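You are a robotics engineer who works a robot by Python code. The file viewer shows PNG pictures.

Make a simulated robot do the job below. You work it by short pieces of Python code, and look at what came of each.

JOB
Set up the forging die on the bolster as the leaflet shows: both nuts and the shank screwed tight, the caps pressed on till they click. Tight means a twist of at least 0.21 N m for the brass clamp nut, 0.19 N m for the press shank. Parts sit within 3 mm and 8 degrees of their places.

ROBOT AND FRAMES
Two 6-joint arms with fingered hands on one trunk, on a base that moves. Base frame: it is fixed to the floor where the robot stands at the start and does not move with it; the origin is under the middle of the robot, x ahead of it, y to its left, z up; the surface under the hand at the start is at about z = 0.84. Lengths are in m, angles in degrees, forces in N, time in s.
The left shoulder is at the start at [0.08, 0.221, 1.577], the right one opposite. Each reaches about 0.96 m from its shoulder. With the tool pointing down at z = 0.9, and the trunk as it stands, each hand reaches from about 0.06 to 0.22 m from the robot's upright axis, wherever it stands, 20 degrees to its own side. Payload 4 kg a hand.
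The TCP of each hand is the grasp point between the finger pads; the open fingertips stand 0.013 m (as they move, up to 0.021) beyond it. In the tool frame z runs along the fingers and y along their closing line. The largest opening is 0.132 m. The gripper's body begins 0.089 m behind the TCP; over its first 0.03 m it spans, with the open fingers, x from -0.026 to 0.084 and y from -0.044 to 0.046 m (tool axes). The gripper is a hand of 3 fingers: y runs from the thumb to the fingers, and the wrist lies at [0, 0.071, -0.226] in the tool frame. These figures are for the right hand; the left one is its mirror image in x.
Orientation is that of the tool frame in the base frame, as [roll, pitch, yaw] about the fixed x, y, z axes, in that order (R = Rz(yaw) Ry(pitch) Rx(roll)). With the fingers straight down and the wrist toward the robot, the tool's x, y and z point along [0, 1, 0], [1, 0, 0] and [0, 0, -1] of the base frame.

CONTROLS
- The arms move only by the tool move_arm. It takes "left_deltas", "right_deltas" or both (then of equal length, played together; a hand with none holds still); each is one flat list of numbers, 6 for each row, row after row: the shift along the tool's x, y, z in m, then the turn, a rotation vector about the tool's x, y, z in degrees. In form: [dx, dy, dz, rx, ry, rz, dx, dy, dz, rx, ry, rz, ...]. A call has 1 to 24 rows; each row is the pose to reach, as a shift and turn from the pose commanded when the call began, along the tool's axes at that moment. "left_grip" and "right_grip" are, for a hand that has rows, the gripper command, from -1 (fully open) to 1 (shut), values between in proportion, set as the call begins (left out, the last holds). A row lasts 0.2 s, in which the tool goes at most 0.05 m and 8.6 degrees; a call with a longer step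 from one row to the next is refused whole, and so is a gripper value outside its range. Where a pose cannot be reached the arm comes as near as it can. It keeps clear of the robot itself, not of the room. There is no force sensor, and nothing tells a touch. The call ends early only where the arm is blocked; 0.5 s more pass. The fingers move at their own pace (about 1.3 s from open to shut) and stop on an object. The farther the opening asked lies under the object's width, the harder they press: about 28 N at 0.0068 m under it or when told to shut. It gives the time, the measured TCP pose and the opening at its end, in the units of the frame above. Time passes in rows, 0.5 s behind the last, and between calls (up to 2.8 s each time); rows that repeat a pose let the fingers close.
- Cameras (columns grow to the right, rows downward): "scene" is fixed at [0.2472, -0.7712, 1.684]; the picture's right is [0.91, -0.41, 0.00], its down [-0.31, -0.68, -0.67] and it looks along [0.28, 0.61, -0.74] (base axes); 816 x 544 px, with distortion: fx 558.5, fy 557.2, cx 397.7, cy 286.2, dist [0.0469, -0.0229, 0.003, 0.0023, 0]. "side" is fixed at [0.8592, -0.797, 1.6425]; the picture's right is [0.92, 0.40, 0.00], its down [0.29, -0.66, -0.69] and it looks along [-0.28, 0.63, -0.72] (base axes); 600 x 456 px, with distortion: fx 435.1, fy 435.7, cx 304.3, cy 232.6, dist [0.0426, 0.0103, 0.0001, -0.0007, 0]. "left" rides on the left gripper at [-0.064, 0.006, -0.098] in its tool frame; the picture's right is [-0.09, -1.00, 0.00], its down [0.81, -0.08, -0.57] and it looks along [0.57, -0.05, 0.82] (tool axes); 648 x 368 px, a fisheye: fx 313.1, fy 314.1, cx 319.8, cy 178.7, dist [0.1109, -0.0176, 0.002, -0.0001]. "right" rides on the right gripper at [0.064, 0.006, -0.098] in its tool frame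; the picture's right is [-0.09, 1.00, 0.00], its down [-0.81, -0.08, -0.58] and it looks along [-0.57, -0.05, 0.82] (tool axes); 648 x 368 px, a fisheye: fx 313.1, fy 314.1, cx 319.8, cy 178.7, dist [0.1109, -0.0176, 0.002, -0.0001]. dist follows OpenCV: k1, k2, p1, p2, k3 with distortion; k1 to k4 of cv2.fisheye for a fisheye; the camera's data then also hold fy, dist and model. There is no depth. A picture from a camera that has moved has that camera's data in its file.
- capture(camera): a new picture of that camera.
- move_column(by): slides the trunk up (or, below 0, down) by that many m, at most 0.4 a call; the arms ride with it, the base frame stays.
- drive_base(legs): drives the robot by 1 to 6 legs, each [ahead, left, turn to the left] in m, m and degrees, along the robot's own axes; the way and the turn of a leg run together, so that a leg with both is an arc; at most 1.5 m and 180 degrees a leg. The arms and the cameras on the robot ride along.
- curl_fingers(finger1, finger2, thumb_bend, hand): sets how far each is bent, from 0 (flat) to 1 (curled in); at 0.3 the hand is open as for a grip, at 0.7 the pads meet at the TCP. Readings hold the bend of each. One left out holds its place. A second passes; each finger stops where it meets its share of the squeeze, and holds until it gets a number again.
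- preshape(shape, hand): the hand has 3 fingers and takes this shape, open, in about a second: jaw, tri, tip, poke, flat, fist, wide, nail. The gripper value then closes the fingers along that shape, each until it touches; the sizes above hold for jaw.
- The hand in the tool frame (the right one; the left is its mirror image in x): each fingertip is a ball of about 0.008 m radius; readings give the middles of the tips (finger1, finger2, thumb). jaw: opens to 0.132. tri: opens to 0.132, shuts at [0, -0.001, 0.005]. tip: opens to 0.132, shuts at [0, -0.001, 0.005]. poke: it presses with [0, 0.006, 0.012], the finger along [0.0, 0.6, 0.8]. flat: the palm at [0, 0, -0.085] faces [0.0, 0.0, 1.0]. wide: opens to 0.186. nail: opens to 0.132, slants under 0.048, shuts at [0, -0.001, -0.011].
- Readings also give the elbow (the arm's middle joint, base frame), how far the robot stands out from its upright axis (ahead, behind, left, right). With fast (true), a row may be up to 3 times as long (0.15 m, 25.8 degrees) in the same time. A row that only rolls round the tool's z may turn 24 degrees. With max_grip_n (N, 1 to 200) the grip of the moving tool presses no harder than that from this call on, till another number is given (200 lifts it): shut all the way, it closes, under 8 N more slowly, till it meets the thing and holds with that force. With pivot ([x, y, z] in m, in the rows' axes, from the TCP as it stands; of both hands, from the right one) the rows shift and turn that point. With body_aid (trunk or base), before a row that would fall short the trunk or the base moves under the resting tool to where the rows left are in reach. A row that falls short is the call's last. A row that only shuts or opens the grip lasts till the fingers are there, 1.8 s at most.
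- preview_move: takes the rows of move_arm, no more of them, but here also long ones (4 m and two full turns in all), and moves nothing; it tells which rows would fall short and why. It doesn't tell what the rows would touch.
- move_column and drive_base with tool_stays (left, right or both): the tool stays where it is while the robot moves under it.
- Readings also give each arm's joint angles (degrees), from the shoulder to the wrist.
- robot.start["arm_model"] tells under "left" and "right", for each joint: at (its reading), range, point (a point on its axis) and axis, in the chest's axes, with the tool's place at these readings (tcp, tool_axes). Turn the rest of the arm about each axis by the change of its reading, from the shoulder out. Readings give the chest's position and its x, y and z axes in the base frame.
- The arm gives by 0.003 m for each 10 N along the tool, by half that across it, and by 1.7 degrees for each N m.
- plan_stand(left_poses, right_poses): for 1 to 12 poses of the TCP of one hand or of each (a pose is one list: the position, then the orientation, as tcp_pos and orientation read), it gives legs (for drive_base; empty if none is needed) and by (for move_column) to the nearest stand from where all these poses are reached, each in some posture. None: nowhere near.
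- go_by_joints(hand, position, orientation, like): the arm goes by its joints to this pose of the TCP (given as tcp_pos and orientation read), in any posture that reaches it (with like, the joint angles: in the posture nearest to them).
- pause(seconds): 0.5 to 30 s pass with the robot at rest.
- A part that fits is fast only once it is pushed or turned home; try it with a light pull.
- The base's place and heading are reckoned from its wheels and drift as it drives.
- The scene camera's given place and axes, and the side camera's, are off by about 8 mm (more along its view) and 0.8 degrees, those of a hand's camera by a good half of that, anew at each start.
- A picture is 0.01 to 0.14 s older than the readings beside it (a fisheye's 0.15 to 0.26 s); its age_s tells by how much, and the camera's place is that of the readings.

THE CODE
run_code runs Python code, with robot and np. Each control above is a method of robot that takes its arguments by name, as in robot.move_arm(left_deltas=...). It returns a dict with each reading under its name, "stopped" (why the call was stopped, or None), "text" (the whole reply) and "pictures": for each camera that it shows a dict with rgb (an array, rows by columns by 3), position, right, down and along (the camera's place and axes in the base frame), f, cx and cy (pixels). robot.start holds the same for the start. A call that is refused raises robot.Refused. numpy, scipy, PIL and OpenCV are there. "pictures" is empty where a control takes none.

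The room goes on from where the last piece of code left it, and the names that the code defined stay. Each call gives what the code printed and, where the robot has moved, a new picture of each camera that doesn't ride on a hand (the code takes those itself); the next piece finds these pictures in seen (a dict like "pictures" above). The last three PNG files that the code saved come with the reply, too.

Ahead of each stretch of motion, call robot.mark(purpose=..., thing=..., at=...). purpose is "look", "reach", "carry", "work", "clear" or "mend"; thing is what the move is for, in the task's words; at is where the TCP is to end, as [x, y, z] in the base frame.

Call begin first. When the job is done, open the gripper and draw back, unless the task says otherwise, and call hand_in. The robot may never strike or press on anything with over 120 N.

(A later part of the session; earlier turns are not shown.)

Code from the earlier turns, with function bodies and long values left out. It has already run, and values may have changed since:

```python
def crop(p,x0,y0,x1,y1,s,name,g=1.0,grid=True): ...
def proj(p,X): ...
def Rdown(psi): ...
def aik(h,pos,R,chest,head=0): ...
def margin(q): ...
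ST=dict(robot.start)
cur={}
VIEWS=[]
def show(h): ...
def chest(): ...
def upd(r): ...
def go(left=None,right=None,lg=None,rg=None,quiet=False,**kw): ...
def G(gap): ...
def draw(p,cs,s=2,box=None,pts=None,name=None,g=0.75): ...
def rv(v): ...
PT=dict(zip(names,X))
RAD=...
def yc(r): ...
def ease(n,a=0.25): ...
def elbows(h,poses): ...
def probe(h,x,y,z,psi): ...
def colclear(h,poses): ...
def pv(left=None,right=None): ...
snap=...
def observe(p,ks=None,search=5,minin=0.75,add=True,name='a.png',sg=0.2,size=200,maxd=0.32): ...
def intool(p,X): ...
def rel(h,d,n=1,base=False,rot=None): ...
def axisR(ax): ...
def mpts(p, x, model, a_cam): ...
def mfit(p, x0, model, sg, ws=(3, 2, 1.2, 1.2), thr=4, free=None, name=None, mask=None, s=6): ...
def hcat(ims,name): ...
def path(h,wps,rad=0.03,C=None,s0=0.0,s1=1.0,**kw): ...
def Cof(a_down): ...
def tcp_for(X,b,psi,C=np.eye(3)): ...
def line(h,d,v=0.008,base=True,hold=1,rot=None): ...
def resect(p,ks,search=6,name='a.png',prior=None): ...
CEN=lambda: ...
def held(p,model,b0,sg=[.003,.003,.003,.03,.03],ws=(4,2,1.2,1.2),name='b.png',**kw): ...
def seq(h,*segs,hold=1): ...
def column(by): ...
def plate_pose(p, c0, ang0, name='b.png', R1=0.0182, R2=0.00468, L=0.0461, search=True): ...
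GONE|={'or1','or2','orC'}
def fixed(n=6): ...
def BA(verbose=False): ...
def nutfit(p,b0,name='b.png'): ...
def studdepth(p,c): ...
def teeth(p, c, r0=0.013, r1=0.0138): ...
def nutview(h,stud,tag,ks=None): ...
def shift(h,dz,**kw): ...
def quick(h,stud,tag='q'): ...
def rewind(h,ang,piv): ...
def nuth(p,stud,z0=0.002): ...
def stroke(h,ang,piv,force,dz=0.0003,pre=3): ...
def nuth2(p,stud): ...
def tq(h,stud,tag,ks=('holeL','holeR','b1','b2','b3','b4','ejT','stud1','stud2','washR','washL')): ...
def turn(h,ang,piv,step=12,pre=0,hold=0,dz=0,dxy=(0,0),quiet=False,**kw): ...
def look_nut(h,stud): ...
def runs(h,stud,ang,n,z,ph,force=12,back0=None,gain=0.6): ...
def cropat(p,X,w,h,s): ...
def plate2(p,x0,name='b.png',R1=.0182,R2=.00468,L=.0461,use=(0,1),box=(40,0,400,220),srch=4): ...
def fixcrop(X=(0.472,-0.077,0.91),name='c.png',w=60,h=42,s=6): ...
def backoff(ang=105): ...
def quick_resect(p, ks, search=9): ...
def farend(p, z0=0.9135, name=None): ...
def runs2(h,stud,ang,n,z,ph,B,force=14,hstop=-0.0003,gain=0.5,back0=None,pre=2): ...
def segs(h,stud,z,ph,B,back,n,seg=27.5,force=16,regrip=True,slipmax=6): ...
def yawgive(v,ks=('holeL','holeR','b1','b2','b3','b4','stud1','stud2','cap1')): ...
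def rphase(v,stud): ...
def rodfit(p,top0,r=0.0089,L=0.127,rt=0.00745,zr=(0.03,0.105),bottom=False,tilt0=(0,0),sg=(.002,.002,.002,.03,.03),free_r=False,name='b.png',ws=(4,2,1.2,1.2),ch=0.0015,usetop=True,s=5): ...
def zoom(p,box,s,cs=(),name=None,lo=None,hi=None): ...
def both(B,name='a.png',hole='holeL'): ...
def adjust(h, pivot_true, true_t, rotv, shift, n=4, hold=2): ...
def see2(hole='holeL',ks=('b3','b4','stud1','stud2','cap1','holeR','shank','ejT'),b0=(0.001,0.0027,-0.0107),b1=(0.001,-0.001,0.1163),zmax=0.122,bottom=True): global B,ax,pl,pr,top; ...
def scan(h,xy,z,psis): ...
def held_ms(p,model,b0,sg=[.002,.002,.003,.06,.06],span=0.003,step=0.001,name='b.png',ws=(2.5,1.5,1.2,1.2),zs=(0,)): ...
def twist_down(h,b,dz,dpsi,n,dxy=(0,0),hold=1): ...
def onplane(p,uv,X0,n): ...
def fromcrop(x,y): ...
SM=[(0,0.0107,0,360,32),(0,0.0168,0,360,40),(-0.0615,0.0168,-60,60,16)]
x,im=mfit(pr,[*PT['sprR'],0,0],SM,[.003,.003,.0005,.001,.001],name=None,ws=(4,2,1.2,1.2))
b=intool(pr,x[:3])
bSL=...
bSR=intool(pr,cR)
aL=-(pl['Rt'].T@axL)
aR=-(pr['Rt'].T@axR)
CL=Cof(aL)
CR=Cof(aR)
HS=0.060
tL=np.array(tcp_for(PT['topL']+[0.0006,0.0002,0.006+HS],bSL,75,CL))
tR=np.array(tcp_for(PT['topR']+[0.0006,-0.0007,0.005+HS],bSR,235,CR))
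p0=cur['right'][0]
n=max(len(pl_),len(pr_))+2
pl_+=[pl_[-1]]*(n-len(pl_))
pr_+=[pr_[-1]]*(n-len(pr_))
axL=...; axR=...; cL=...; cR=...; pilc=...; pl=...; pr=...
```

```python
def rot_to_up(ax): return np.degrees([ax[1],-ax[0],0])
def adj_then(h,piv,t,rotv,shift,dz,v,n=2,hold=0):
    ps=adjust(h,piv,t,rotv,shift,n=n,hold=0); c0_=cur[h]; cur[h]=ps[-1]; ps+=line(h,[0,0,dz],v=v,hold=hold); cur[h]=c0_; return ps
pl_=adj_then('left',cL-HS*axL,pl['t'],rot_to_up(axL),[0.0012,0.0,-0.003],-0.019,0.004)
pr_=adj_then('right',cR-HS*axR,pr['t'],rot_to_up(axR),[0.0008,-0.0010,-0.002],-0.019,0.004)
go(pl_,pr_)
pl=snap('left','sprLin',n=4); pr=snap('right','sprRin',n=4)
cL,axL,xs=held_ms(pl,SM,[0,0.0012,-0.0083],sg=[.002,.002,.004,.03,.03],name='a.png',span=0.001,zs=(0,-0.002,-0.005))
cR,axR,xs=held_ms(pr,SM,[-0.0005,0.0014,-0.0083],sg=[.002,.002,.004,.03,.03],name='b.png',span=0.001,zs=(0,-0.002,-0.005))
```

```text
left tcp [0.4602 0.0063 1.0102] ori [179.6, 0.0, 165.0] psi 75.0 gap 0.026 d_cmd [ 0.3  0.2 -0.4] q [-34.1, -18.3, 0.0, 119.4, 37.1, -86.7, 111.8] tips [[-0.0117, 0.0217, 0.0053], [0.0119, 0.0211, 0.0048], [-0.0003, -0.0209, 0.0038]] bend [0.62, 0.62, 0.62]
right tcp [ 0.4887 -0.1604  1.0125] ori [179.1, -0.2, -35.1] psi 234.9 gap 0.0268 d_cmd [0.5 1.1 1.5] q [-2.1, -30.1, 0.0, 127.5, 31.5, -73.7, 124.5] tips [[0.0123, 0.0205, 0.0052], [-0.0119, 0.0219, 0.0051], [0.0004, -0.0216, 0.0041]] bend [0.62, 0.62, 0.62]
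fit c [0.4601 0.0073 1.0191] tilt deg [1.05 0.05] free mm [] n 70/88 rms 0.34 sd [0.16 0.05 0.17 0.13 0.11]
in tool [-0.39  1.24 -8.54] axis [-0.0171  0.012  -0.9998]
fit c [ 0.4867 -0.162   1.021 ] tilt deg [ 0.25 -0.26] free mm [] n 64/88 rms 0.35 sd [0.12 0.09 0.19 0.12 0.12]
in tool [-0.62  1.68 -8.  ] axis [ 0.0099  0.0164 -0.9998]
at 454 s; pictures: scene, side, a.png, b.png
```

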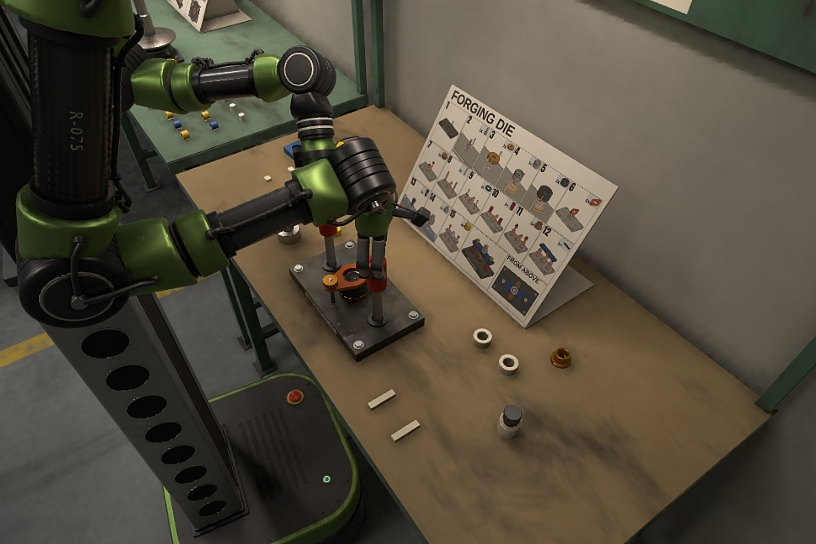

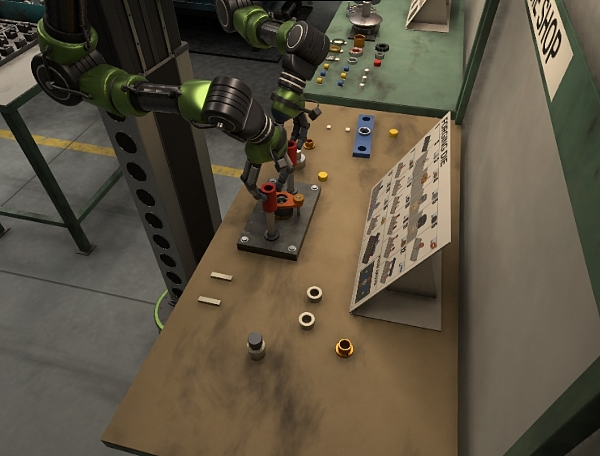

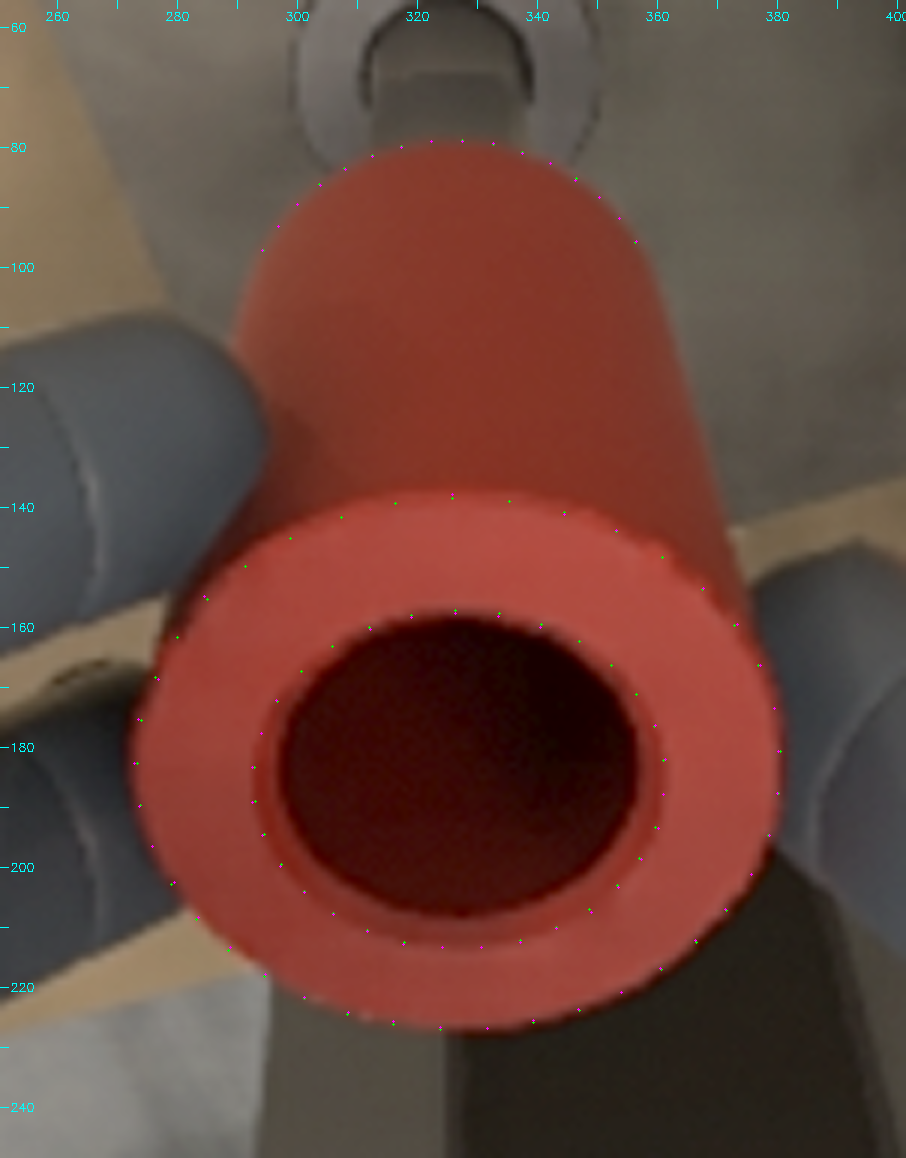

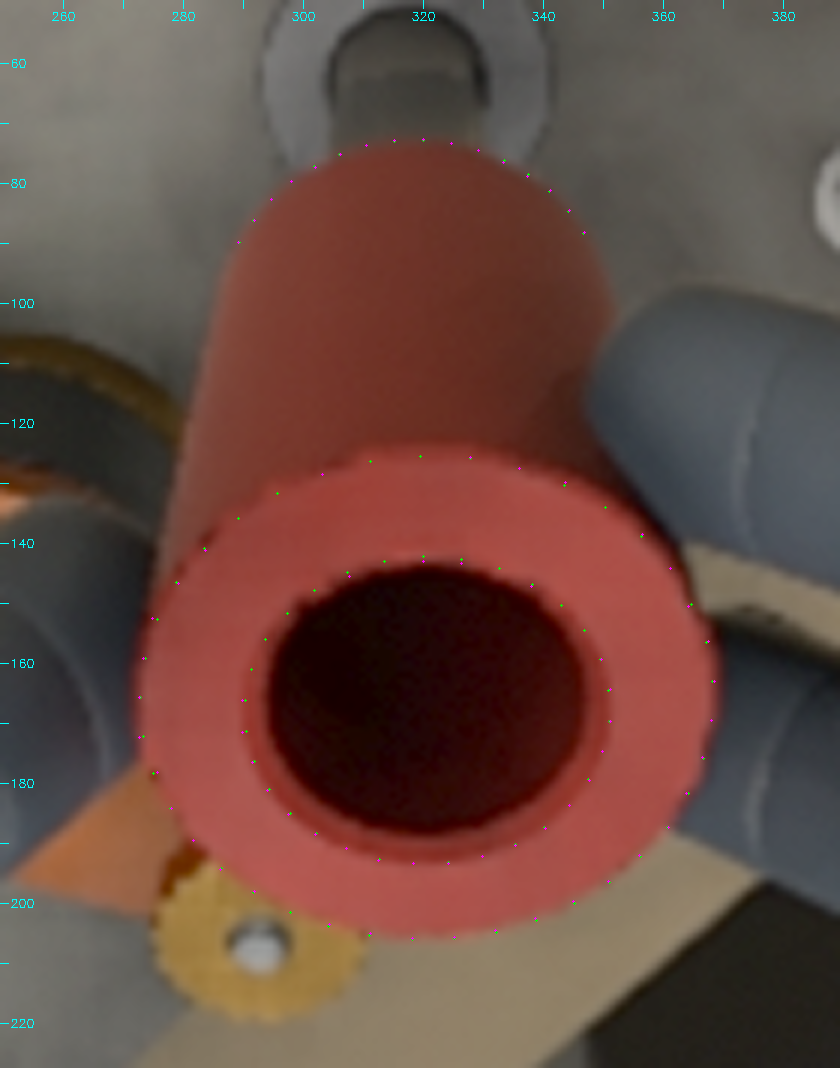

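```python
pl_=seq('left',([-0.0011,0,-0.02],0.012),([0,0,-0.062],0.014),([0,0,-0.0065],0.003),hold=2)
pr_=seq('right',([-0.0003,0.0005,-0.02],0.012),([0,0,-0.063],0.014),([0,0,-0.0065],0.003),hold=2)
def smooth(h,dxy,dz,n,tail=0.006,hold=2):
    p,R=cur[h]; ps=[(p+np.r_[np.array(dxy)*min(1,s*3),(dz+tail)*s],R) for s in ease(n,0.3)]
    ps+=[(ps[-1][0]+[0,0,-tail*s],R) for s in (0.45,0.8,1.0)]; return ps+[ps[-1]]*hold
pl_=smooth('left',(-0.0011,0),-0.0885,8); pr_=smooth('right',(-0.0003,0.0005),-0.0895,8)
if pv(pl_,pr_):
    go(pl_,pr_)
    pl=snap('left','sprLdown',n=6); pr=snap('right','sprRdown',n=6)
    quick_resect(pl,['b3','b4','stud1','stud2','cap1','shank'],search=6); quick_resect(pr,['b1','b2','stud1','stud2'],search=6)
    SM2=[(0,0.0107,-100,100,24),(0,0.0168,-110,110,30),(-0.0615,0.0168,-60,60,16)]
    cL,axL,xs=held_ms(pl,SM2,[0,0.0012,-0.009],sg=[.002,.002,.004,.02,.02],name=None,span=0.001,zs=(0,-0.001,-0.003))
    cR,axR,xs=held_ms(pr,SM2,[-0.0005,0.0014,-0.009],sg=[.002,.002,.004,.02,.02],name=None,span=0.001,zs=(0,-0.001,-0.003))
    draw(pl,[(cL,.0168),(np.r_[PT['holeL'][:2],0.8713],.0188)],2,None,name='a.png'); draw(pr,[(cR,.0168),(np.r_[PT['holeR'][:2],0.8713],.0188)],2,None,name='b.png')
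    S,D=fixcrop([0.472,-0.077,0.92],w=60,h=50,s=6)
```

```text
left rows 13 min margin 28.8 at 0 step 0.014 0.0 jump 2
   column 0.169 elbow z 1.207
right rows 13 min margin 21.3 at 0 step 0.014 0.0 jump 3
   column 0.121 elbow z 1.227
every row is in reach
left tcp [0.4583 0.0061 0.9247] ori [179.7, 0.5, 165.0] psi 75.0 gap 0.0265 d_cmd [-0.5 -0.   2.6] q [-34.2, -18.0, 0.0, 104.5, 38.5, -74.7, 102.6] tips [[-0.0115, 0.0205, 0.0052], [0.0119, 0.0211, 0.0048], [0.0003, -0.0215, 0.0035]] bend [0.63, 0.62, 0.62]
right tcp [ 0.4874 -0.1601  0.9229] ori [179.1, -0.2, -35.1] psi 234.9 gap 0.0269 d_cmd [-0.5  0.9  1.4] q [-2.2, -28.6, 0.0, 111.6, 34.7, -61.6, 116.1] tips [[0.0123, 0.0205, 0.0052], [-0.0119, 0.0219, 0.0051], [0.0004, -0.0216, 0.0041]] bend [0.62, 0.62, 0.62]
view 176 ['stud1', 'cap1'] res px 0.01 d [ 0.61 -1.08  2.   -0.01 -0.   -0.05] true-cmd [-0.22 -0.2   3.63]
view 177 ['stud1'] res px 0.00 d [ 0.06 -0.07 -0.16 -0.   -0.   -0.  ] true-cmd [-0.75  0.55  1.36]
fit c [0.4597 0.0068 0.9349] tilt deg [-1.17 -0.16] free mm [] n 51/70 rms 0.38 sd [0.12 0.04 0.22 0.11 0.17]
in tool [-0.83  1.19 -9.18] axis [ 0.0104 -0.0029 -0.9999]
fit c [ 0.4864 -0.1618  0.9323] tilt deg [-0.07  0.53] free mm [] n 53/70 rms 0.40 sd [0.11 0.09 0.26 0.13 0.14]
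in tool [ 0.18  1.76 -9.4 ] axis [-0.0029  0.0079 -1.    ]
at 456 s; pictures: scene, side, a.png, b.png, c.png
```

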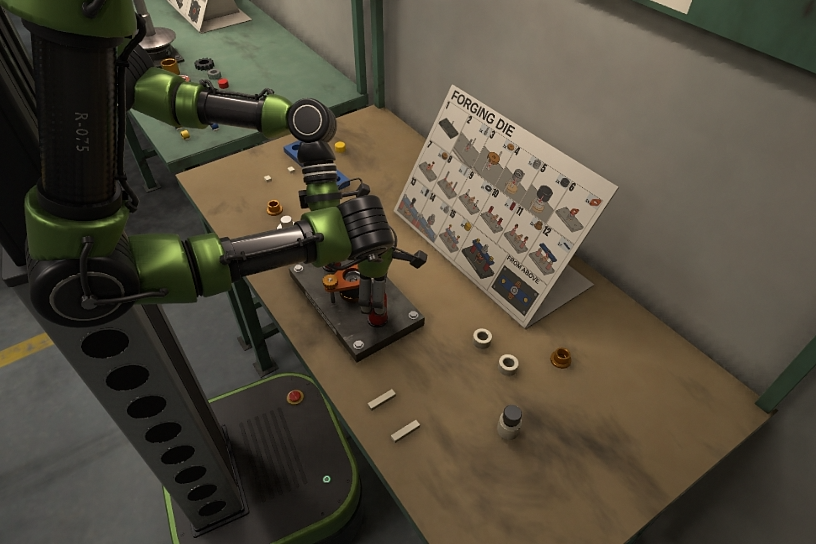

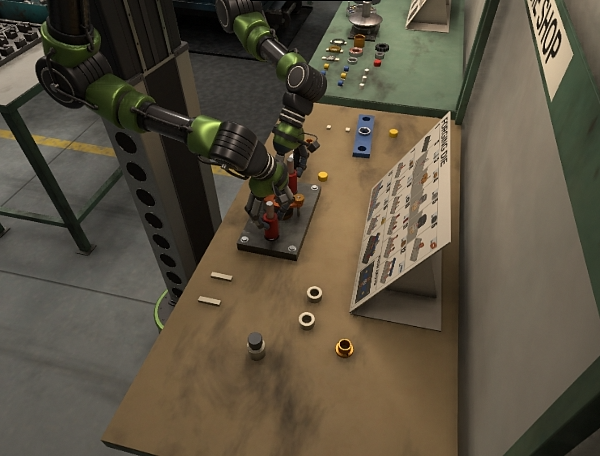

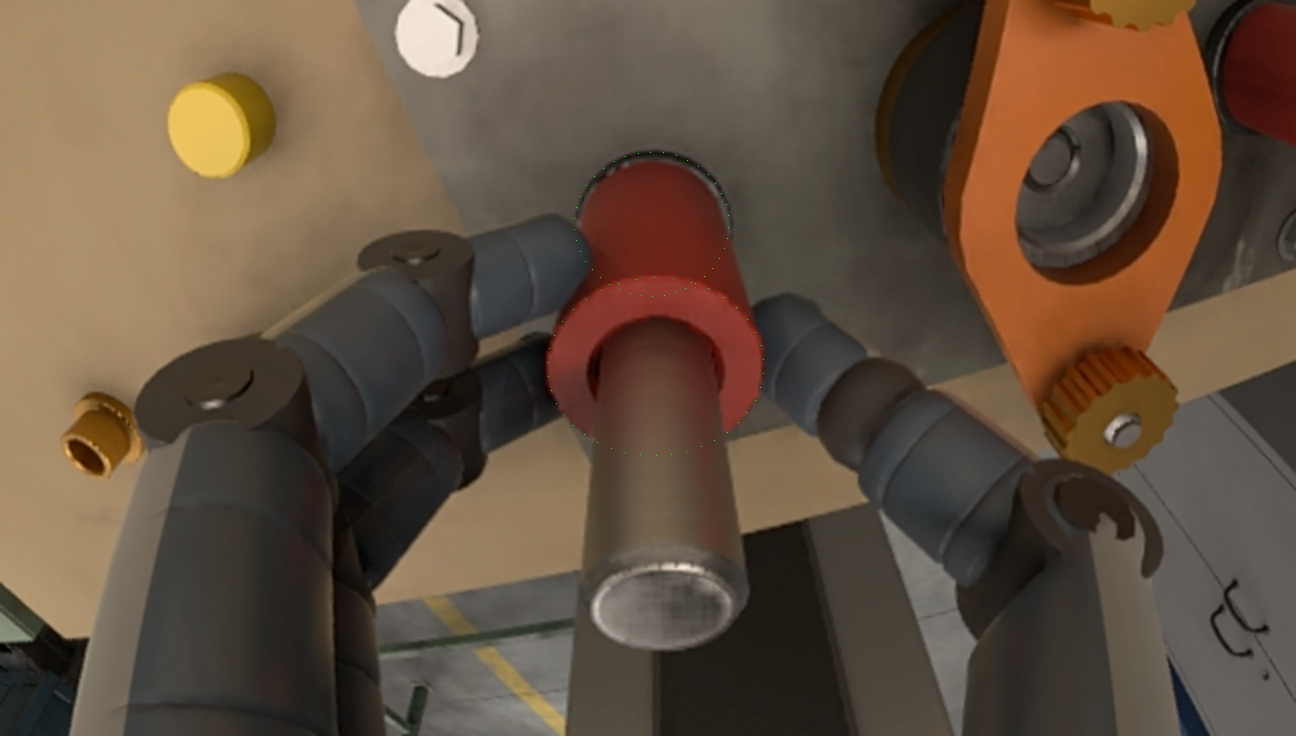

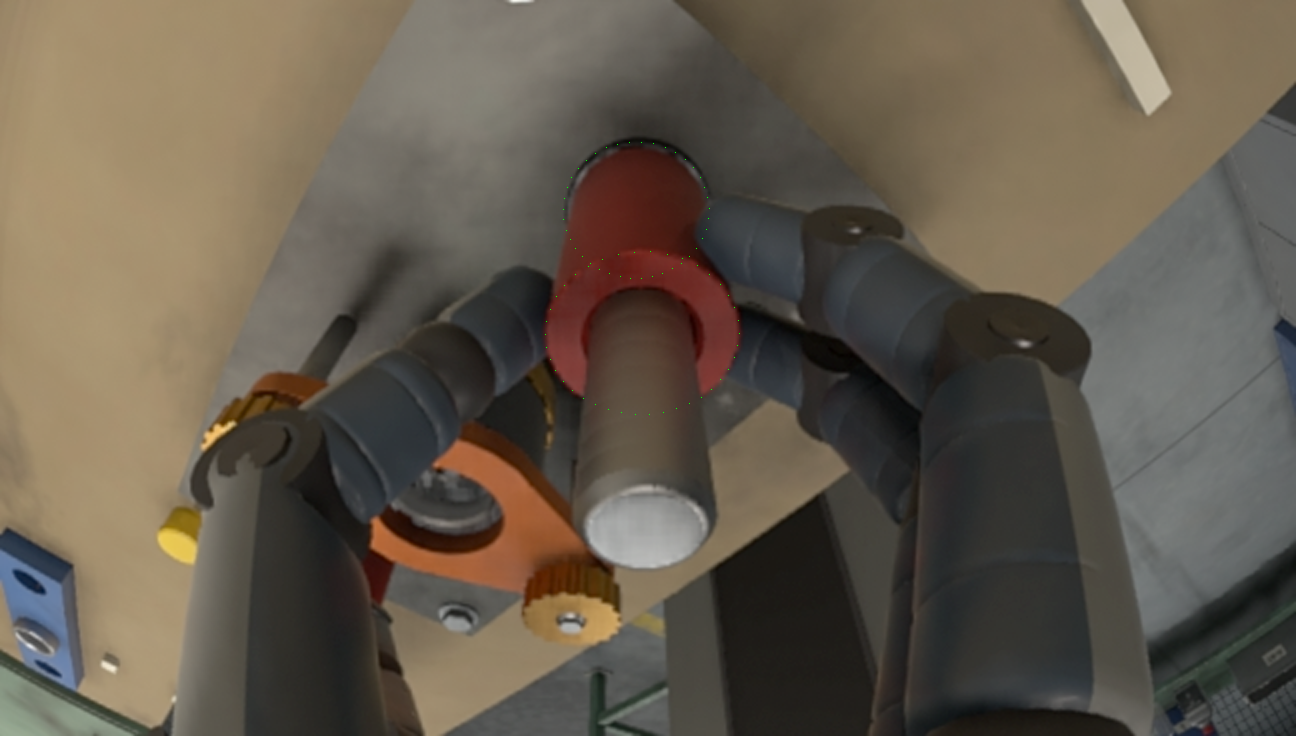

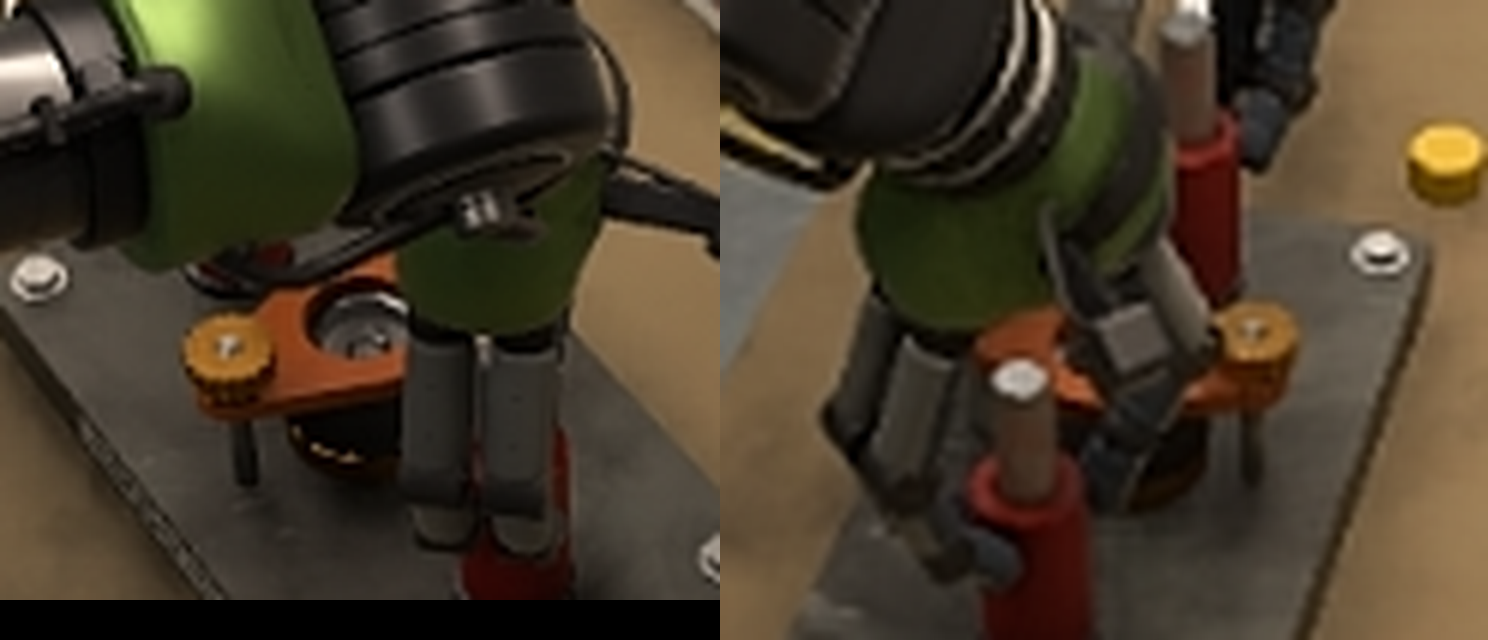

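```python
for z in (0.862,0.90,0.94): scan('left',PT['bushL'][:2],z,range(0,200,15))
for z in (0.862,0.90,1.0): scan('right',PT['bushR'][:2],z,range(160,280,10))
for z in (0.88,0.92,0.96): scan('left',PT['shank'][:2],z,range(0,200,15))
for z in (0.855,0.9,1.0): scan('left',PT['cap1'][:2],z,range(0,200,15))
for z in (0.855,0.9,1.0): scan('left',PT['cap2'][:2],z,range(0,200,15))
for z in (0.855,0.9,1.0): scan('left',np.array([0.555,0.37]),z,range(0,240,15))
for z in (0.955,1.0): scan('left',CEN()[:2],z,range(0,200,15))
for z in (0.955,1.0,1.04): scan('right',CEN()[:2],z,range(180,360,15))
for z in (0.89,0.95,1.04): scan('right',PT['punch'][:2],z,range(150,300,15))
```

```text
left [0.408 0.253] 0.862 0:- 15:- 30:- 45:3/0.085 60:7/0.074 75:12/0.061 90:18/0.047 105:26/0.032 120:35/0.018 135:33/0.008 150:30/0.006 165:28/0.015 180:27/0.042 195:4/0.082
left [0.408 0.253] 0.9 0:- 15:- 30:- 45:- 60:- 75:7/0.052 90:13/0.037 105:21/0.023 120:30/0.010 135:30/0.000 150:28/0.000 165:26/0.008 180:24/0.036 195:2/0.080
left [0.408 0.253] 0.94 0:- 15:- 30:- 45:- 60:- 75:- 90:8/0.032 105:16/0.017 120:26/0.003 135:28/0.000 150:26/0.000 165:23/0.002 180:22/0.032 195:-
Traceback (most recent call last):
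  File "code161", line 3, in <module>
    for z in (0.862,0.90,1.0): scan('right',PT['bushR'][:2],z,range(160,280,10))
                               ~~~~^^^^^^^^^^^^^^^^^^^^^^^^^^^^^^^^^^^^^^^^^^^^^
  File "code138", line 6, in scan
    q=aik(h,[*xy,z],Rdown(a),c_,hd); m=margin(q); cc=colclear(h,[(np.array([*xy,z]),Rdown(a))])[0]
                                                     ~~~~~~~~^^^^^^^^^^^^^^^^^^^^^^^^^^^^^^^^^^
  File "code22", line 3, in colclear
    c,hd=chest(); E=(elbows(h,poses)-c)@Rz(hd)
                     ~~~~~~~~~~~~~~~^~
ValueError: operands could not be broadcast together with shapes (0,) (3,)
at 456 s; pictures: none, as the robot has not moved
```

```python
def scan(h,xy,z,psis,db=(0,0,0),C=np.eye(3)):
    c_,hd=chest(); out=[]; X=np.array([*xy,z])-np.array(db)
    for a in psis:
        q=aik(h,X,Rdown(a)@C,c_,hd); m=margin(q)
        if m>2:
            try: cc=colclear(h,[(X,Rdown(a)@C)])[0]
            except Exception: cc=-1
            out.append('%d:%.0f/%.0f'%(a,m,cc*1000))
    print(h,np.round(xy,3),z,db,' '.join(out))
for z in (0.862,0.90,0.96): scan('left',PT['bushL'][:2],z,range(0,360,15))
for z in (0.862,0.90): scan('right',PT['bushL'][:2],z,range(0,360,15))
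for z in (0.862,0.90,1.0): scan('right',PT['bushR'][:2],z,range(160,280,10))
for z in (0.88,0.96): scan('left',PT['shank'][:2],z,range(0,360,15))
for z in (0.88,0.96): scan('right',PT['shank'][:2],z,range(0,360,15))
for z in (0.855,1.0): scan('left',PT['cap1'][:2],z,range(0,200,15))
for z in (0.855,1.0): scan('left',PT['cap2'][:2],z,range(0,200,15))
for z in (0.855,1.0): scan('left',np.array([0.555,0.37]),z,range(0,360,15))
for z in (0.955,1.0): scan('left',CEN()[:2],z,range(0,360,15))
for z in (0.955,1.0,1.04): scan('right',CEN()[:2],z,range(180,360,15))
for z in (0.89,1.04): scan('right',PT['punch'][:2],z,range(150,300,15))
```

```text
left [0.408 0.253] 0.862 (0, 0, 0) 45:3/85 60:7/74 75:12/61 90:18/47 105:26/32 120:35/18 135:33/8 150:30/6 165:28/15 180:27/42 195:4/82 210:27/122 225:29/148 240:31/159 255:34/159 270:31/153 285:22/144 300:15/135 315:10/126 330:5/119 345:2/113
left [0.408 0.253] 0.9 (0, 0, 0) 75:7/52 90:13/37 105:21/23 120:30/10 135:30/0 150:28/0 165:26/8 180:24/36 195:2/80 210:25/123 225:27/151 240:29/162 255:31/162 270:26/156 285:18/146 300:10/136 315:4/127
left [0.408 0.253] 0.96 (0, 0, 0) 90:5/30 105:14/15 120:23/1 135:25/0 150:24/0 165:22/0 180:21/30 210:21/123 225:23/153 240:24/166 255:25/166 270:19/159 285:10/149 300:2/138
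right [0.408 0.253] 0.862 (0, 0, 0) 0:22/232 150:27/167 165:27/160 180:27/155 195:28/153 210:29/153 225:31/154 240:15/156 270:26/166 285:40/174 300:42/183 315:43/195 330:43/206 345:35/218
right [0.408 0.253] 0.9 (0, 0, 0) 0:23/215 15:19/221 30:16/225 45:11/231 105:17/192 120:17/179 135:20/169 150:25/161 165:27/156 180:27/152 195:28/150 210:29/150 225:31/151 240:13/154 270:22/162 285:40/169 300:42/177 315:43/187 330:37/197 345:29/207
right [ 0.751 -0.365] 0.862 (0, 0, 0) 170:5/295 180:23/299 190:40/306 200:52/315 210:49/327 220:46/341 230:41/357 240:35/376 250:28/398
right [ 0.751 -0.365] 0.9 (0, 0, 0) 170:3/280 180:19/284 190:34/290 200:47/298 210:57/309 220:51/321 230:45/335 240:40/350 250:35/366 260:30/382 270:27/400
right [ 0.751 -0.365] 1.0 (0, 0, 0) 180:13/271 190:26/277 200:37/284 210:42/294 220:37/304 230:31/316 240:25/328 250:20/340 260:14/352 270:9/364
left [0.411 0.154] 0.88 (0, 0, 0) 30:6/133 45:11/126 60:18/120 75:27/115 90:35/113 105:33/115 120:30/125 135:28/147 150:14/180 165:17/214 180:28/237 195:30/245 210:33/242 225:35/233 240:26/221 255:18/208 270:11/195 285:5/184
left [0.411 0.154] 0.96 (0, 0, 0) 60:8/121 75:17/115 90:26/112 105:25/115 120:24/126 135:23/151 150:10/188 165:12/225 180:23/251 195:24/261 210:25/258 225:26/247 240:16/233 255:8/218
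right [0.411 0.154] 0.88 (0, 0, 0) 0:16/185 15:10/190 30:5/193 45:2/192 90:2/176 105:6/168 120:10/160 135:16/153 150:23/149 165:30/148 180:30/151 195:31/157 210:33/162 225:30/167 240:5/169 255:6/169 270:31/168 285:47/167 300:49/168 315:41/170 330:32/174 345:23/180
right [0.411 0.154] 0.96 (0, 0, 0) 0:4/178 135:4/151 150:12/149 165:21/150 180:30/155 195:31/161 210:33/167 225:24/172 240:3/174 255:4/173 270:24/171 285:42/169 300:40/168 315:30/169 330:21/171 345:12/175
left [0.506 0.123] 0.855 (0, 0, 0) 15:4/175 30:9/169 45:15/161 60:22/152 75:31/143 90:40/136 105:48/133 120:45/135 135:41/142 150:13/152 165:6/162 180:37/170 195:45/173
left [0.506 0.123] 1.0 (0, 0, 0) 60:3/142 75:12/135 90:22/130 105:27/130 120:25/136 135:24/147 150:6/160 180:24/181 195:25/184
left [0.631 0.418] 0.855 (0, 0, 0) 0:12/358 15:10/367 30:10/370 45:11/367 60:12/357 75:16/343 90:20/325 105:26/305 120:34/284 135:42/263 150:52/243 165:59/226 180:40/213 195:16/205
left [0.631 0.418] 1.0 (0, 0, 0) 105:5/273 120:14/255 135:23/237 150:32/220 165:41/204 180:27/192 195:9/185
left [0.555 0.37 ] 0.855 (0, 0, 0) 0:3/249 45:2/255 60:5/248 75:9/237 90:15/223 105:22/206 120:31/188 135:40/169 150:50/152 165:55/136 180:41/125 195:15/119 225:29/125 240:51/134 255:56/147 270:45/161 285:35/177 300:26/194 315:19/211 330:12/226 345:7/239
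left [0.555 0.37 ] 1.0 (0, 0, 0) 105:3/185 120:12/167 135:21/149 150:31/131 165:33/115 180:28/104 195:8/98 225:18/106 240:32/116 255:34/129 270:26/144 285:16/159 300:7/175
left [ 0.472 -0.077] 0.955 (0, 0, 0) 15:4/182 30:12/178 45:21/173 60:31/171 75:41/170 90:42/172 105:24/176 135:5/182 150:27/182 165:44/179 180:39/174 195:29/169 210:20/165 225:11/163 240:3/164
left [ 0.472 -0.077] 1.0 (0, 0, 0) 30:6/178 45:16/173 60:25/171 75:35/170 90:37/172 105:21/176 135:4/182 150:24/182 165:37/179 180:33/174 195:24/168 210:14/165 225:5/163
right [ 0.472 -0.077] 0.955 (0, 0, 0) 180:31/213 195:24/210 225:13/189 240:31/174 255:32/162 270:34/153 285:26/149 300:16/149 315:7/152
right [ 0.472 -0.077] 1.0 (0, 0, 0) 180:24/215 195:21/212 225:11/190 240:23/176 255:24/163 270:26/153 285:20/149 300:10/149
right [ 0.472 -0.077] 1.04 (0, 0, 0) 180:17/213 195:16/211 225:9/190 240:16/175 255:18/162 270:20/153 285:15/149 300:5/149
right [ 0.593 -0.442] 0.89 (0, 0, 0) 165:23/175 180:44/185 195:52/199 210:42/216 225:33/235 240:24/254 255:16/273 270:10/290 285:5/304
right [ 0.593 -0.442] 1.04 (0, 0, 0) 165:14/171 180:31/181 195:32/194 210:23/211 225:14/228 240:5/246
at 456 s; pictures: none, as the robot has not moved
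```

```python
c_,hd=chest(); res=[]
for a in range(35,80,5):
  for tx in (-4,-2,0,2,4):
    for ty in (-4,-2,0,2,4):
        if np.hypot(tx,ty)>4.6: continue
        C=rv(np.radians([tx,ty,0])); ms=[];cs=[]
        for z in (0.860,0.884):
            X=np.array([*PT['bushL'][:2],z]); q=aik('left',X,Rdown(a)@C,c_,hd); ms.append(margin(q)); cs.append(colclear('left',[(X,Rdown(a)@C)])[0]*1000)
        res.append((min(min(ms)/1.0,(min(cs)-66)/2),a,tx,ty,min(ms),min(cs),*q))
res.sort(reverse=True)
for r_ in res[:10]: print(np.round(r_,1))
print([np.round(r_[:6],1) for r_ in res if r_[2]==0 and r_[3]==0][:3])
```

```text
[   4.7   60.    -2.     4.     4.7   77.2   21.4  -23.2    0.   101.5   21.3 -110.3   41.6]
[   4.7   50.    -4.     2.     4.7   77.    19.3  -24.3    0.   102.7   17.1 -110.3   32.6]
[   4.2   65.     0.     4.     4.2   75.6   24.1  -22.6    0.   100.7   23.9 -110.8   44.1]
[   4.    45.    -4.     0.     4.    74.8   20.   -24.5    0.   102.9   15.3 -111.    26.1]
[   4.    70.     2.     4.     4.    74.2   27.   -22.1    0.    99.9   26.5 -111.    46.4]
[   3.9   55.    -4.     2.     5.9   73.9   20.5  -24.6    0.   102.8   19.1 -109.1   36.3]
[   3.9   55.    -2.     2.     3.9   75.3   21.7  -23.5    0.   101.8   19.6 -111.1   35.5]
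[   3.8   65.    -2.     4.     6.2   73.7   22.7  -23.5    0.   101.7   23.2 -108.8   45. ]
[   3.6   45.    -4.     2.     3.6   80.    18.   -24.     0.   102.5   15.  -111.4   28.8]
[   3.4   55.    -2.     4.     3.4   80.5   20.   -22.8    0.   101.3   19.3 -111.6   38.1]
[array([ 2.3, 55. ,  0. ,  0. ,  2.3, 72.8]), array([ 1.4, 60. ,  0. ,  0. ,  3.7, 68.8]), array([ 1. , 50. ,  0. ,  0. ,  1. , 76.7])]
at 456 s; pictures: none, as the robot has not moved
```

```python
cands=[]
Xb=np.array([0.555,0.37,0.865])
for v in VIEWS:
    if 't' not in v: continue
    q=proj(v,Xb)[0]; d=np.linalg.norm(Xb-v['position']); al=(Xb-v['position'])@v['along']/d
    if al>0.3 and 25<q[0]<625 and 25<q[1]<345: cands.append((d,v['id'],v['h'],v['tag'],np.round(q)))
for c_2 in sorted(cands)[:12]: print(c_2)
ims=[]
for d,i,*_ in sorted(cands)[:3]:
    v=VIEWS[i]; u,w=np.round(proj(v,Xb)[0]).astype(int); x0=int(np.clip(u-70,0,648-140)); ims.append(crop(v,x0,0,x0+140,368,3,None,0.7))
hcat(ims,'a.png')
c_,hd=chest()
for db in ((0,0),(0,0.08),(0,0.12),(0,0.16),(0,0.2),(-0.06,0),(-0.12,0),(-0.06,0.12)):
    out=[]
    for z in (0.992,0.955):
        q=aik('left',np.array([*CEN()[:2],z]),Rdown(9.35),c_+[db[0],db[1],0.010],hd); out.append(np.round(margin(q),1) if q is not None else None)
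    q=aik('left',np.array([0.555,0.37,0.855]),Rdown(190),c_+[db[0],db[1],0.010],hd); print(db,out,'pick',np.round(q),np.round(margin(q),1))
```

```text
(np.float64(0.3293435826530909), 32, 'left', 'orhigh', array([92., 96.]))
(np.float64(0.389370058648632), 0, 'left', 'start', array([550., 252.]))
(np.float64(0.42523909013521405), 151, 'left', 'washLbottom', array([ 56., 337.]))
(np.float64(0.49827519081278876), 114, 'left', 'q', array([ 49., 319.]))
(np.float64(0.49966948173133635), 115, 'left', 'q', array([ 58., 325.]))
(np.float64(0.5004442001453298), 110, 'left', 'q', array([ 54., 325.]))
(np.float64(0.5004834058029584), 102, 'left', 'q', array([ 50., 322.]))
(np.float64(0.5010353693335633), 106, 'left', 'q', array([ 57., 328.]))
(np.float64(0.5264006885964435), 71, 'right', 'q', array([ 32., 298.]))
(np.float64(0.5287504080082571), 70, 'right', 'q', array([ 41., 305.]))
(np.float64(0.5316223117609851), 80, 'right', 'q', array([ 32., 302.]))
(np.float64(0.5327448526431596), 72, 'right', 'released', array([ 29., 303.]))
(0, 0) [np.float64(-2.6), np.float64(2.5)] pick [ 30. -13.   0.  87.  22. -37. 146.] 25.5
(0, 0.08) [np.float64(3.6), np.float64(8.7)] pick [ 14. -17.   0.  90.   4. -33. 173.] -1.4
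(0, 0.12) [np.float64(7.0), np.float64(12.4)] pick [   4.  -18.    0.   91.   -7.  -33. -170.] 2.3
(0, 0.16) [np.float64(11.0), np.float64(16.6)] pick [  -6.  -18.    0.   91.  -18.  -35. -153.] 18.8
(0, 0.2) [np.float64(15.7), np.float64(22.4)] pick [ -15.  -17.    0.   90.  -26.  -39. -139.] 32.7
(-0.06, 0) [np.float64(-4.2), np.float64(1.1)] pick [ 25.  -5.   0.  79.  16. -36. 155.] 17.0
(-0.12, 0) [np.float64(-4.0), np.float64(1.7)] pick [ 21.   4.   0.  70.  13. -34. 161.] 11.2
(-0.06, 0.12) [np.float64(6.7), np.float64(12.6)] pick [   3.  -10.    0.   84.   -8.  -34. -169.] 3.4
at 456 s; pictures: a.png
```

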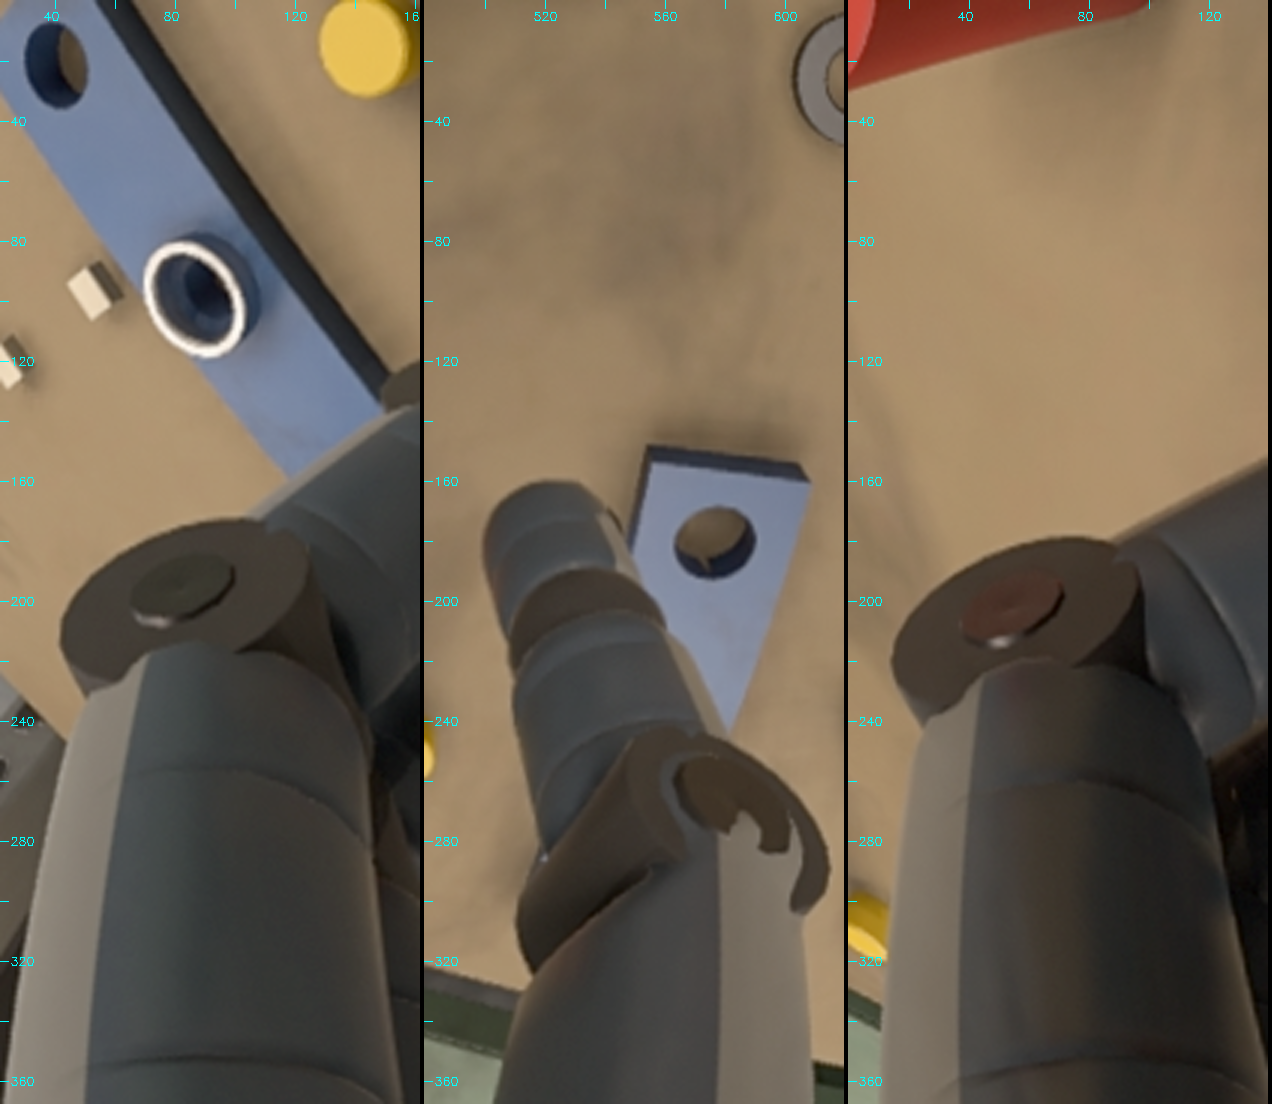

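```python
import inspect, types
names=['path','jpath','line','seq','rel','smooth','adjust','adj_then','twist_down','pv','go','column','turn','stroke','show','upd','snap','quick_resect','fixed','fixcrop','draw','zoom','mfit','held','held_ms','rodfit','gp','tcp_for','Cof','G','scan','Rdown','aik','margin','colclear','rot_to_up','cfit','yawgive']
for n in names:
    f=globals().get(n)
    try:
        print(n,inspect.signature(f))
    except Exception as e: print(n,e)
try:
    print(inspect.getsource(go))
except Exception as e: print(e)
print(cur); show()
```

```text
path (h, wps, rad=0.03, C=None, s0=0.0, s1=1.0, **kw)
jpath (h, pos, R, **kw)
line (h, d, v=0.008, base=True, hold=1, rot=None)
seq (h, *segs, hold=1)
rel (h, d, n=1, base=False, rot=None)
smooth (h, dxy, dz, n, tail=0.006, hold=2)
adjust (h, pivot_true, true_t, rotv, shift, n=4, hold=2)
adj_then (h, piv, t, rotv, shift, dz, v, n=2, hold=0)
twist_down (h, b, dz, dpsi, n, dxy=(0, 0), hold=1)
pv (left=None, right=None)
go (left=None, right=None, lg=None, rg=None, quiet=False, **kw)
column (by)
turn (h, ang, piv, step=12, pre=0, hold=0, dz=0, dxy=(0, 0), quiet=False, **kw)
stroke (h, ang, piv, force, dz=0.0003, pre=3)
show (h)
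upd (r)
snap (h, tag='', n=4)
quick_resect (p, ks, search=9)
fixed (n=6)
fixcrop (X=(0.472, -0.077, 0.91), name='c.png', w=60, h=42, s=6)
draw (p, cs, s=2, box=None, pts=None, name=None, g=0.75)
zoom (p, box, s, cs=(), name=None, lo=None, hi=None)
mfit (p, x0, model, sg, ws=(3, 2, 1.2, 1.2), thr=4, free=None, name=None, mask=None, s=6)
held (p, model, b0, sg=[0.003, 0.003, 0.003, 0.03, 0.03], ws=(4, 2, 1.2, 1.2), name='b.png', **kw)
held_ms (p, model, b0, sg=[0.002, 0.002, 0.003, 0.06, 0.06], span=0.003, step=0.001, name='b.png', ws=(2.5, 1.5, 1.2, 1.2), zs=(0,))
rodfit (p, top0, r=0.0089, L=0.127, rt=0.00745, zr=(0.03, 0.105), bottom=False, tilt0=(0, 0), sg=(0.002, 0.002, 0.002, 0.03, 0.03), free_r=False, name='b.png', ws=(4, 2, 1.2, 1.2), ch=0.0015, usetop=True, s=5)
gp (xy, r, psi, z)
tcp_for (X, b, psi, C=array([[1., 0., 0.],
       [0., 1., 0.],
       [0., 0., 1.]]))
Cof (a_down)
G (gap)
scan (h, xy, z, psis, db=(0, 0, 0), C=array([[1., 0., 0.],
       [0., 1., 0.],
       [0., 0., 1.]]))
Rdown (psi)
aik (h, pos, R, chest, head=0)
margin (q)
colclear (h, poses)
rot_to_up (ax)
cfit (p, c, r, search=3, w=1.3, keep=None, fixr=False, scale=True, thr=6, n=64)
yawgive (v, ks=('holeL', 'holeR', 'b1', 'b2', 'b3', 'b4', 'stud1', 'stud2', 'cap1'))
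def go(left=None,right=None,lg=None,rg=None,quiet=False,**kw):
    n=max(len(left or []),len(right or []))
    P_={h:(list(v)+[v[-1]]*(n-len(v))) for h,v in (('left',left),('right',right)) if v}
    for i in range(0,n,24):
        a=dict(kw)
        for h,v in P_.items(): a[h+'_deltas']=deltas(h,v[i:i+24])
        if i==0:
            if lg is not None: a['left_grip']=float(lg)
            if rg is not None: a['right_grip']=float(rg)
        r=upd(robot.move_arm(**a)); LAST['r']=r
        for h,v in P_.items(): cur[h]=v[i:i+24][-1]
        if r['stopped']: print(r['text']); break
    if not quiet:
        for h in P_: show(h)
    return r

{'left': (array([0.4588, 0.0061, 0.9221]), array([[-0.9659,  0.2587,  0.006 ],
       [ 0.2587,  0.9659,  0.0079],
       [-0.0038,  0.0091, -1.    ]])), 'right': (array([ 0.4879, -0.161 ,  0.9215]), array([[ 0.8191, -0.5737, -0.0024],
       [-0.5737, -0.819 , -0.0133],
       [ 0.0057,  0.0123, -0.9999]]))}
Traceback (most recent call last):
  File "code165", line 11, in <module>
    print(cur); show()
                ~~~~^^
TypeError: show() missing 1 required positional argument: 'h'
at 456 s; pictures: none, as the robot has not moved
```

```python
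print({k:np.round(v,4).tolist() for k,v in PT.items()}); print(RAD); print(GONE)
show('left');show('right')
print(list(VIEWS.keys()) if isinstance(VIEWS,dict) else len(VIEWS))
from PIL import Image
Image.fromarray(seen['scene']['rgb']).resize((1632,1088),Image.LANCZOS).save('a.png')
Image.fromarray(seen['side']['rgb']).resize((1500,1140),Image.LANCZOS).save('b.png')
```

```text
{'disk': [0.8864, -0.3911, 0.8524], 'ring': [0.5394, -0.5367, 0.8682], 'die': [0.6714, -0.4664, 0.868], 'punch': [0.5933, -0.4417, 0.896], 'nutR': [0.4592, -0.4191, 0.8551], 'pil1': [0.6456, -0.2706, 0.9682], 'pil2': [0.6571, -0.3396, 0.9681], 'sprR': [0.6252, -0.1882, 0.9005], 'washR': [0.5194, -0.2731, 0.8459], 'bushR': [0.7513, -0.3653, 0.8624], 'holeR': [0.4857, -0.1605, 0.8663], 'b1': [0.4312, -0.199, 0.8669], 'b2': [0.5497, -0.1802, 0.8681], 'shank': [0.4114, 0.1535, 0.8923], 'bushL': [0.4075, 0.2533, 0.8624], 'nutL': [0.3944, 0.4182, 0.8553], 'blk': [0.4261, 0.3723, 0.8487], 'ej': [0.4708, 0.3317, 0.8913], 'cap1': [0.506, 0.123, 0.8562], 'cap2': [0.631, 0.4178, 0.8562], 'washL': [0.5816, 0.1424, 0.8466], 'sprL': [0.5935, 0.0157, 0.9004], 'plh': [0.5685, 0.2868, 0.8574], 'holeL': [0.4579, 0.007, 0.8664], 'holeC': [0.4718, -0.0767, 0.8664], 'stud1': [0.4258, -0.0843, 0.9299], 'stud2': [0.517, -0.0693, 0.9299], 'b3': [0.3935, 0.0271, 0.8679], 'b4': [0.512, 0.0463, 0.868], 'orC': [0.7644, 0.3442, 0.8489], 'ejtop': [0.4726, -0.0772, 0.897], 'or1': [0.751, 0.3, 0.8489], 'or2': [0.7779, 0.3884, 0.8489], 'orP': [0.4718, -0.0769, 0.914], 'ejT': [0.4722, -0.0769, 0.8965], 'topL': [0.4579, 0.007, 0.975], 'topR': [0.4857, -0.1605, 0.975]}
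{'disk': 0.0285, 'ring': 0.0288, 'die': 0.0198, 'punch': 0.0128, 'nutR': 0.004, 'nutL': 0.004, 'pil1': 0.0075, 'pil2': 0.0075, 'sprR': 0.0095, 'sprL': 0.0095, 'washR': 0.018, 'washL': 0.018, 'bushR': 0.0098, 'bushL': 0.0098, 'holeR': 0.00915, 'holeL': 0.00915, 'holeC': 0.0113, 'shank': 0.0114, 'ej': 0.0048, 'cap1': 0.0134, 'cap2': 0.0134, 'plh': 0.0134, 'orC': 0.0182, 'stud1': 0.003, 'stud2': 0.003, 'b1': 0.0093, 'b2': 0.0093, 'or1': 0.0048, 'or2': 0.0048, 'orP': 0.0182, 'b3': 0.0093, 'b4': 0.0093, 'ejT': 0.00477, 'topL': 0.00745, 'topR': 0.00745}
{'or1', 'sprL', 'washL', 'pil2', 'holeC', 'nutR', 'washR', 'ej', 'pil1', 'sprR', 'die', 'ring', 'nutL', 'disk', 'orC', 'or2'}
left tcp [0.4583 0.0061 0.9247] ori [179.7, 0.5, 165.0] psi 75.0 gap 0.0265 d_cmd [-0.5 -0.   2.6] q [-34.2, -18.0, 0.0, 104.5, 38.5, -74.7, 102.6] tips [[-0.0115, 0.0205, 0.0052], [0.0119, 0.0211, 0.0048], [0.0003, -0.0215, 0.0035]] bend [0.63, 0.62, 0.62]
right tcp [ 0.4874 -0.1601  0.9229] ori [179.1, -0.2, -35.1] psi 234.9 gap 0.0269 d_cmd [-0.5  0.9  1.4] q [-2.2, -28.6, 0.0, 111.6, 34.7, -61.6, 116.1] tips [[0.0123, 0.0205, 0.0052], [-0.0119, 0.0219, 0.0051], [0.0004, -0.0216, 0.0041]] bend [0.62, 0.62, 0.62]
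178
at 456 s; pictures: a.png, b.png
```

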